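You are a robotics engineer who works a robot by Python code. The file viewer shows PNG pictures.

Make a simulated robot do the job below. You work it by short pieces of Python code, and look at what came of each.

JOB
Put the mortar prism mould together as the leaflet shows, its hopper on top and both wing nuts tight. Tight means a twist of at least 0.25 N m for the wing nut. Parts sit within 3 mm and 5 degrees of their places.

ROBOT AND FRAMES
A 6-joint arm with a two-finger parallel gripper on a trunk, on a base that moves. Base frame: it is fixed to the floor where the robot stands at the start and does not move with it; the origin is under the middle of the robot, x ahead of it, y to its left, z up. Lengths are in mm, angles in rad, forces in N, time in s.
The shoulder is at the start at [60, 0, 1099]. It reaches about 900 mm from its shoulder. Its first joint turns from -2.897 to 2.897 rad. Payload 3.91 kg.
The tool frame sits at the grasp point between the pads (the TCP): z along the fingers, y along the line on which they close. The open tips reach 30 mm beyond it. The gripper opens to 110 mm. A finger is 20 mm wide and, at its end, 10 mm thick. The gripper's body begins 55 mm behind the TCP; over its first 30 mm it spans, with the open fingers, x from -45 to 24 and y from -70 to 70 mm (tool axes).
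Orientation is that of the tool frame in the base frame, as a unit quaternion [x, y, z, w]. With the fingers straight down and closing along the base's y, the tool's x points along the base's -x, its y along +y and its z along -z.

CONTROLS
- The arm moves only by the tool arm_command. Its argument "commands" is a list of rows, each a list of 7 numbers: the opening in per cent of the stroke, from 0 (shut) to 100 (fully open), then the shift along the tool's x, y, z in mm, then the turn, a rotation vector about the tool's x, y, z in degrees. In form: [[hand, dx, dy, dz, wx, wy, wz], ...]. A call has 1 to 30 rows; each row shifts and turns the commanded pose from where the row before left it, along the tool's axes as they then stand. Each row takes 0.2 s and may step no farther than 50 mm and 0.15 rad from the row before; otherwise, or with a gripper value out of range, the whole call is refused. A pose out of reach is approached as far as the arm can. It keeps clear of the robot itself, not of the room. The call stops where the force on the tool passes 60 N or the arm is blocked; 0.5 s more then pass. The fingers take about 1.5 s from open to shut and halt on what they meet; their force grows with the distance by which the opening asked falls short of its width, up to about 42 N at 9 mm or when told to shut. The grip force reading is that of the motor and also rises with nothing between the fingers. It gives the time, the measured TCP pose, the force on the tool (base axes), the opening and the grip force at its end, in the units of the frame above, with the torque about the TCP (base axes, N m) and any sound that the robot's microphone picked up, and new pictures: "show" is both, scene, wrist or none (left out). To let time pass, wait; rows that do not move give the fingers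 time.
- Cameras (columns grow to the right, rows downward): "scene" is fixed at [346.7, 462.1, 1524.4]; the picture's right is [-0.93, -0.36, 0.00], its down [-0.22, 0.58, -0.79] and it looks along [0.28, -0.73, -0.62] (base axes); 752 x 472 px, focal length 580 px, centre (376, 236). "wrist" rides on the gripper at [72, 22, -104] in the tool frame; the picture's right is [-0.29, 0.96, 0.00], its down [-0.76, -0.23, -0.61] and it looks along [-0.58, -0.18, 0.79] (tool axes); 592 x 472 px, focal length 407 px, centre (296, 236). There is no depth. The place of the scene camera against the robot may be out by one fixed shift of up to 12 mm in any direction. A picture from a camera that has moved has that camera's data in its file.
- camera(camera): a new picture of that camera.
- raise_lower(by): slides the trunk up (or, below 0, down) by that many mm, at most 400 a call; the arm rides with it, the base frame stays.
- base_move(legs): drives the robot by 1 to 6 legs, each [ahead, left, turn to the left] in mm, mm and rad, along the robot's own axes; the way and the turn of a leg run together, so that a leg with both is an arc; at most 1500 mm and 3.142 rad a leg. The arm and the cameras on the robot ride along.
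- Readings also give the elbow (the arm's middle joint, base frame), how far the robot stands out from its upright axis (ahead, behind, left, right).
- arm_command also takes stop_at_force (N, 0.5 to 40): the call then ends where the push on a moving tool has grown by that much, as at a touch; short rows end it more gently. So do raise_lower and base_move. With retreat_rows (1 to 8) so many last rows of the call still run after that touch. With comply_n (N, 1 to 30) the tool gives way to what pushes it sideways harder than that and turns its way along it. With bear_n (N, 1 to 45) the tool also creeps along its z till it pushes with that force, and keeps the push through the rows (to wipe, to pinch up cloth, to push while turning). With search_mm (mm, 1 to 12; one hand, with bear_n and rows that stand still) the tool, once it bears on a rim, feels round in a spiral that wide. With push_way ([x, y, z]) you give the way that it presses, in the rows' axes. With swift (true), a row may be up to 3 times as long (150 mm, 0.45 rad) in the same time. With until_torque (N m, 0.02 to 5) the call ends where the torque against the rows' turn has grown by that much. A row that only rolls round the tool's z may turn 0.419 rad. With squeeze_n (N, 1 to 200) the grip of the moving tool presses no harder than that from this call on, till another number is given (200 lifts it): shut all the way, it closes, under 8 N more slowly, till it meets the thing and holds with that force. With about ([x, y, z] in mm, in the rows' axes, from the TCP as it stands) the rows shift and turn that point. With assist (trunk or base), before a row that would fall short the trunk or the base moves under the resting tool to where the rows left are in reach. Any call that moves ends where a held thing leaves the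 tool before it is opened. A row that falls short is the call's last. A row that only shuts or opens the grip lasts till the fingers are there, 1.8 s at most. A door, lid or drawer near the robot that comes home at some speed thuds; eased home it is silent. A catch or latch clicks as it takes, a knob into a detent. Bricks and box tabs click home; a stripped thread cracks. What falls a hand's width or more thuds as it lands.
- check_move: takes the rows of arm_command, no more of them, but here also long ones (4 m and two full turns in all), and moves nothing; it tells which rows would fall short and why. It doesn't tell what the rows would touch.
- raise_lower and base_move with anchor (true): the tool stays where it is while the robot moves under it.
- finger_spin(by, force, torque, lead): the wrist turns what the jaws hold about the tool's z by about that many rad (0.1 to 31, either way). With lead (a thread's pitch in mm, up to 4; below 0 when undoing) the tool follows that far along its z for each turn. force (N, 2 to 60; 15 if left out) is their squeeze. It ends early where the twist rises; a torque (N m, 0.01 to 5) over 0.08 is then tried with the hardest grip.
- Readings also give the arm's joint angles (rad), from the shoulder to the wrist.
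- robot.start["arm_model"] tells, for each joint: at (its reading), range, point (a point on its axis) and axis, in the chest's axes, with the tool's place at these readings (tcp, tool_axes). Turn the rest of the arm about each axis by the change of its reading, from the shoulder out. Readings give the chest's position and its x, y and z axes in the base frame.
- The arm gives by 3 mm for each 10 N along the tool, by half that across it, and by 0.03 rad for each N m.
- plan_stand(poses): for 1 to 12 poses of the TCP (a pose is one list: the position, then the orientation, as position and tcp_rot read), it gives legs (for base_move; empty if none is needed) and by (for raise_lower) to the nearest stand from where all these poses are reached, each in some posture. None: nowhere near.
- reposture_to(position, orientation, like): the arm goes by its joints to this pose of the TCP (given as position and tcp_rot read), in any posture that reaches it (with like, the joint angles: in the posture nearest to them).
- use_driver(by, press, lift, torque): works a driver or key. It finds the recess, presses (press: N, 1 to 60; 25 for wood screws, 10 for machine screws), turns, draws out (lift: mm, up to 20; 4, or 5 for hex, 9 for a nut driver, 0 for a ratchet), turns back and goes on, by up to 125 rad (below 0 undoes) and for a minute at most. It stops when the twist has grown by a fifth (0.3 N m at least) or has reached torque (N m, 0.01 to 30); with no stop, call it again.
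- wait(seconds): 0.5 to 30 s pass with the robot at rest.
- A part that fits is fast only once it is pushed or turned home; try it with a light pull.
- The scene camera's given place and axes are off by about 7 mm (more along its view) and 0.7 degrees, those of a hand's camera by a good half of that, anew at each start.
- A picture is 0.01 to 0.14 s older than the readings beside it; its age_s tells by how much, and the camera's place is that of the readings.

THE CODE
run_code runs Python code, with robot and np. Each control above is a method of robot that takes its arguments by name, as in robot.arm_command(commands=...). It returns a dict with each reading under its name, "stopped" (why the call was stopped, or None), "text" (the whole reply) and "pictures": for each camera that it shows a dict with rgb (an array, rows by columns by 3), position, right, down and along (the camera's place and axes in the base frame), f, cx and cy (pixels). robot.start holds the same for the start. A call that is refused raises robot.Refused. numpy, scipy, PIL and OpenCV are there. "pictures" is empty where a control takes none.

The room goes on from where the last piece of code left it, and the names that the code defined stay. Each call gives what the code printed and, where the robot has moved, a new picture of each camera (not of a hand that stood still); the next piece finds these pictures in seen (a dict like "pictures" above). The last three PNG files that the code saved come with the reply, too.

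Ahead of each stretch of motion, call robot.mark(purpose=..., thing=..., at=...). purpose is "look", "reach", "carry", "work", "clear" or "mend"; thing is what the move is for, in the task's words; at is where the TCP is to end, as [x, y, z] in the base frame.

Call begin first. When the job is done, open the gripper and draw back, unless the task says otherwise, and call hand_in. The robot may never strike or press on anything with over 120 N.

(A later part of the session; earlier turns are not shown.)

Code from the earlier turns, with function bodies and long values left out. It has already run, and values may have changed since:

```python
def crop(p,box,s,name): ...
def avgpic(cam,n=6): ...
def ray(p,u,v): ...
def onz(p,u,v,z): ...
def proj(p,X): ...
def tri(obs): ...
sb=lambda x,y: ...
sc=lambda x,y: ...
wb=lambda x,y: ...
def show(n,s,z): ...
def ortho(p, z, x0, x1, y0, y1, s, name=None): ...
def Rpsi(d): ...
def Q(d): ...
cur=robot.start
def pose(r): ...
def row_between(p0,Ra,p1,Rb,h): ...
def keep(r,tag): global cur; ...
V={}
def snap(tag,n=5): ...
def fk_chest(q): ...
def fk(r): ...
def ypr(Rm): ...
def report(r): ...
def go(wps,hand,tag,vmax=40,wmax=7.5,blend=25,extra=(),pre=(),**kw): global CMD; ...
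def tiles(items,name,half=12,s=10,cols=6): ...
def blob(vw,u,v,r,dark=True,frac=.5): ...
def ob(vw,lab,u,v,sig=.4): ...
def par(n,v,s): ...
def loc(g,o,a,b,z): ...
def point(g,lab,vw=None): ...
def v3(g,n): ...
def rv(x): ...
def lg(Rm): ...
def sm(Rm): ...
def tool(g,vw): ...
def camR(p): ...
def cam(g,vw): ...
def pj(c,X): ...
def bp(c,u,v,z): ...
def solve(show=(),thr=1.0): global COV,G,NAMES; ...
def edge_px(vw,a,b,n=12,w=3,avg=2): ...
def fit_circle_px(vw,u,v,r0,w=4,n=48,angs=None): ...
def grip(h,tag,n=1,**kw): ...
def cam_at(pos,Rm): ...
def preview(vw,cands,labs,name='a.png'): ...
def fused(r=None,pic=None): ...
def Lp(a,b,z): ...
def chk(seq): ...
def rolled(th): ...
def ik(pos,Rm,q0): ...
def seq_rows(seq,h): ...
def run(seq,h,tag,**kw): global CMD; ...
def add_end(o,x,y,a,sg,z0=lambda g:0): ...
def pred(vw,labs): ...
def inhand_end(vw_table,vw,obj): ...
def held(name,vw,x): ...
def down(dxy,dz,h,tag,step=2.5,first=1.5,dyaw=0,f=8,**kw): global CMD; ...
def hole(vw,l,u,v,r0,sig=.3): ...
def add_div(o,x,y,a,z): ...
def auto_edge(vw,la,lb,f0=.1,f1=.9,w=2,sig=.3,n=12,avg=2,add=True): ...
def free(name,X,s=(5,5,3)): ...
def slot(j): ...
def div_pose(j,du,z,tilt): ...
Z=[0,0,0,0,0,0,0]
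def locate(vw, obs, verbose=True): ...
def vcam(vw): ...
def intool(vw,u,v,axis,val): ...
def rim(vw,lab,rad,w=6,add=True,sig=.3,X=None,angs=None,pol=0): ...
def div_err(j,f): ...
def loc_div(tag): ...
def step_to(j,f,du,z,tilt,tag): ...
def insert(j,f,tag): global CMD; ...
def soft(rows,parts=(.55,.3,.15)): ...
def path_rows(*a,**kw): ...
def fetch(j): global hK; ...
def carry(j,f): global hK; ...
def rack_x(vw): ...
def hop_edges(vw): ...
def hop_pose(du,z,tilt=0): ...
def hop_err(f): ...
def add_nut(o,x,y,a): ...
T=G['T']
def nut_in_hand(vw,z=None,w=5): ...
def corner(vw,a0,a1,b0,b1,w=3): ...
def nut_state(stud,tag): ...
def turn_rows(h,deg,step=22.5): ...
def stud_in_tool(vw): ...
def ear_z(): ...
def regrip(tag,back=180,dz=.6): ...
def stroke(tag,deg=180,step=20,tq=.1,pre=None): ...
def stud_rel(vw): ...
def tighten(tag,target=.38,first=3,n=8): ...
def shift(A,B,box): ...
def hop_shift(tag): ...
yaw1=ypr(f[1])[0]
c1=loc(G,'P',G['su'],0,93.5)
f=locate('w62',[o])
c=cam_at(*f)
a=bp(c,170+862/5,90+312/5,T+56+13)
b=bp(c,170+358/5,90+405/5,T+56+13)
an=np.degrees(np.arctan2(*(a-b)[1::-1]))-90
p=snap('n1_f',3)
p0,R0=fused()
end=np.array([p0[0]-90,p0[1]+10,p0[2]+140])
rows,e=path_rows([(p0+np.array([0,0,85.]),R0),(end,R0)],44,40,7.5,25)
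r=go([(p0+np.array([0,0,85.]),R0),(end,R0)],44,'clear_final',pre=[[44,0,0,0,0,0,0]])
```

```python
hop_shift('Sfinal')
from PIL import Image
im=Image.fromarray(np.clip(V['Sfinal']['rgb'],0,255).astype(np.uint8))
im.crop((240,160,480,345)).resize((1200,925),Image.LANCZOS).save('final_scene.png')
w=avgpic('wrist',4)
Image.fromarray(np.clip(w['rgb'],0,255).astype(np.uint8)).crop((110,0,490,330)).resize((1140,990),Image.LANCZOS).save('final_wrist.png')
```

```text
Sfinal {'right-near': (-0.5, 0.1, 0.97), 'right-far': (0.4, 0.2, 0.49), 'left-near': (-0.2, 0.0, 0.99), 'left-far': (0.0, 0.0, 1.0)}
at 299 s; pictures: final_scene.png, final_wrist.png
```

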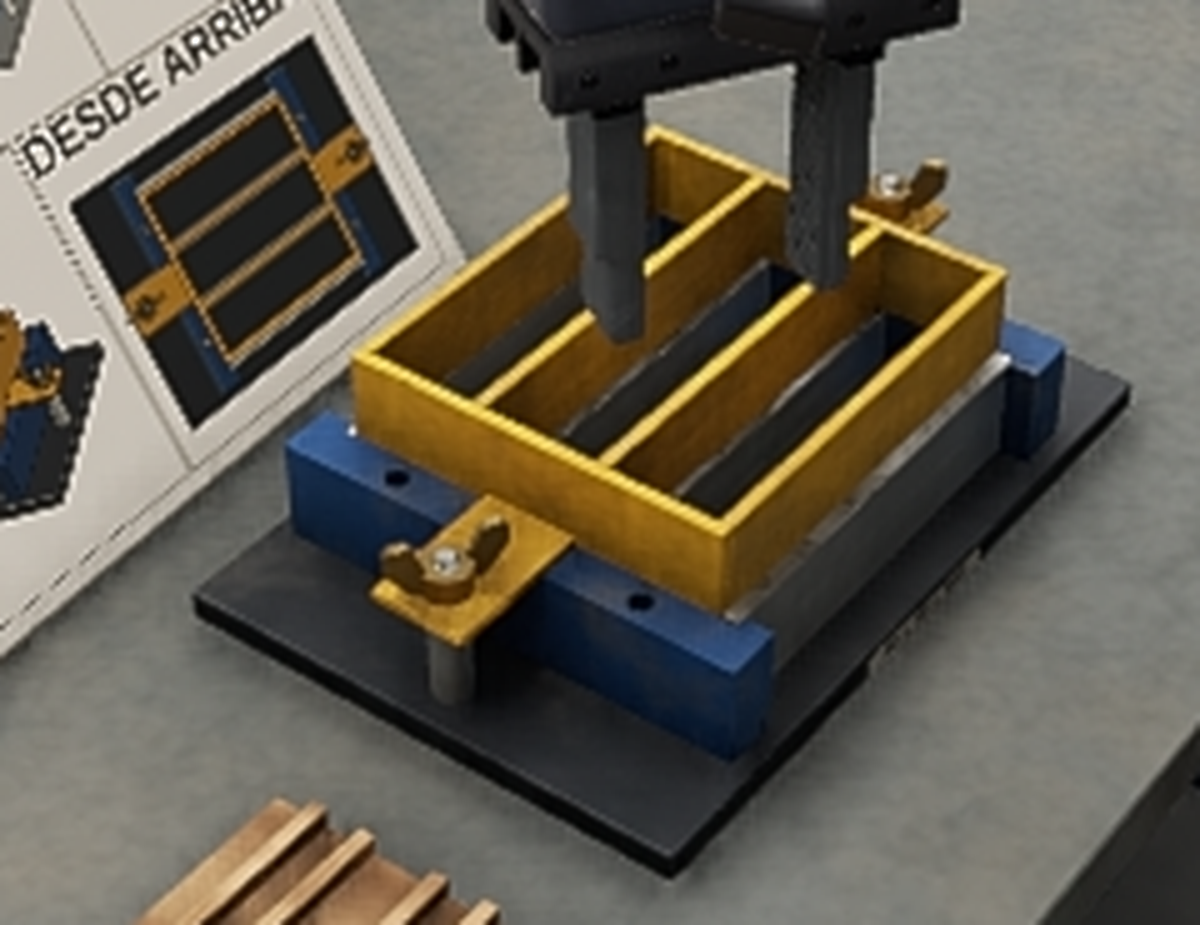

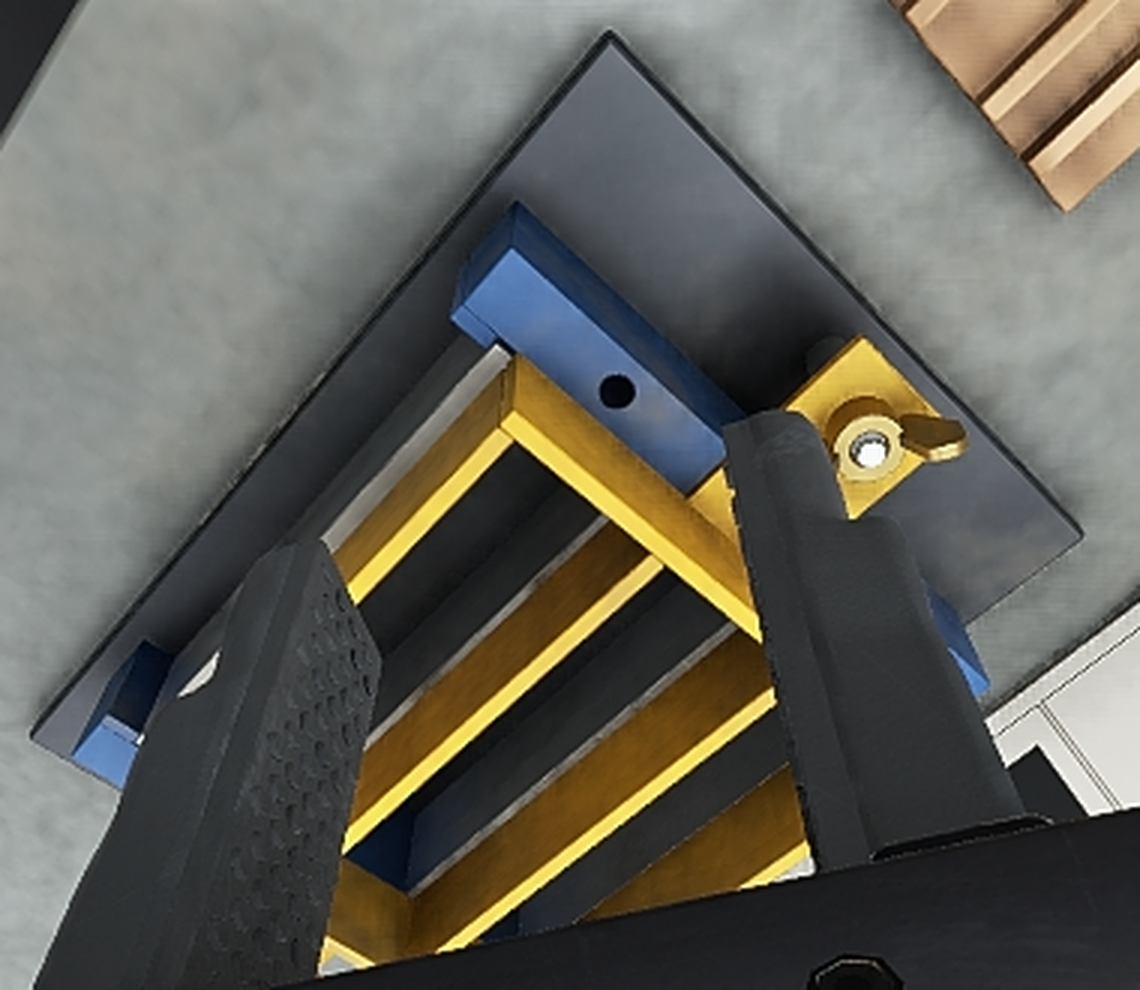

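Request:
hand_in()

```text
Handed in.
```

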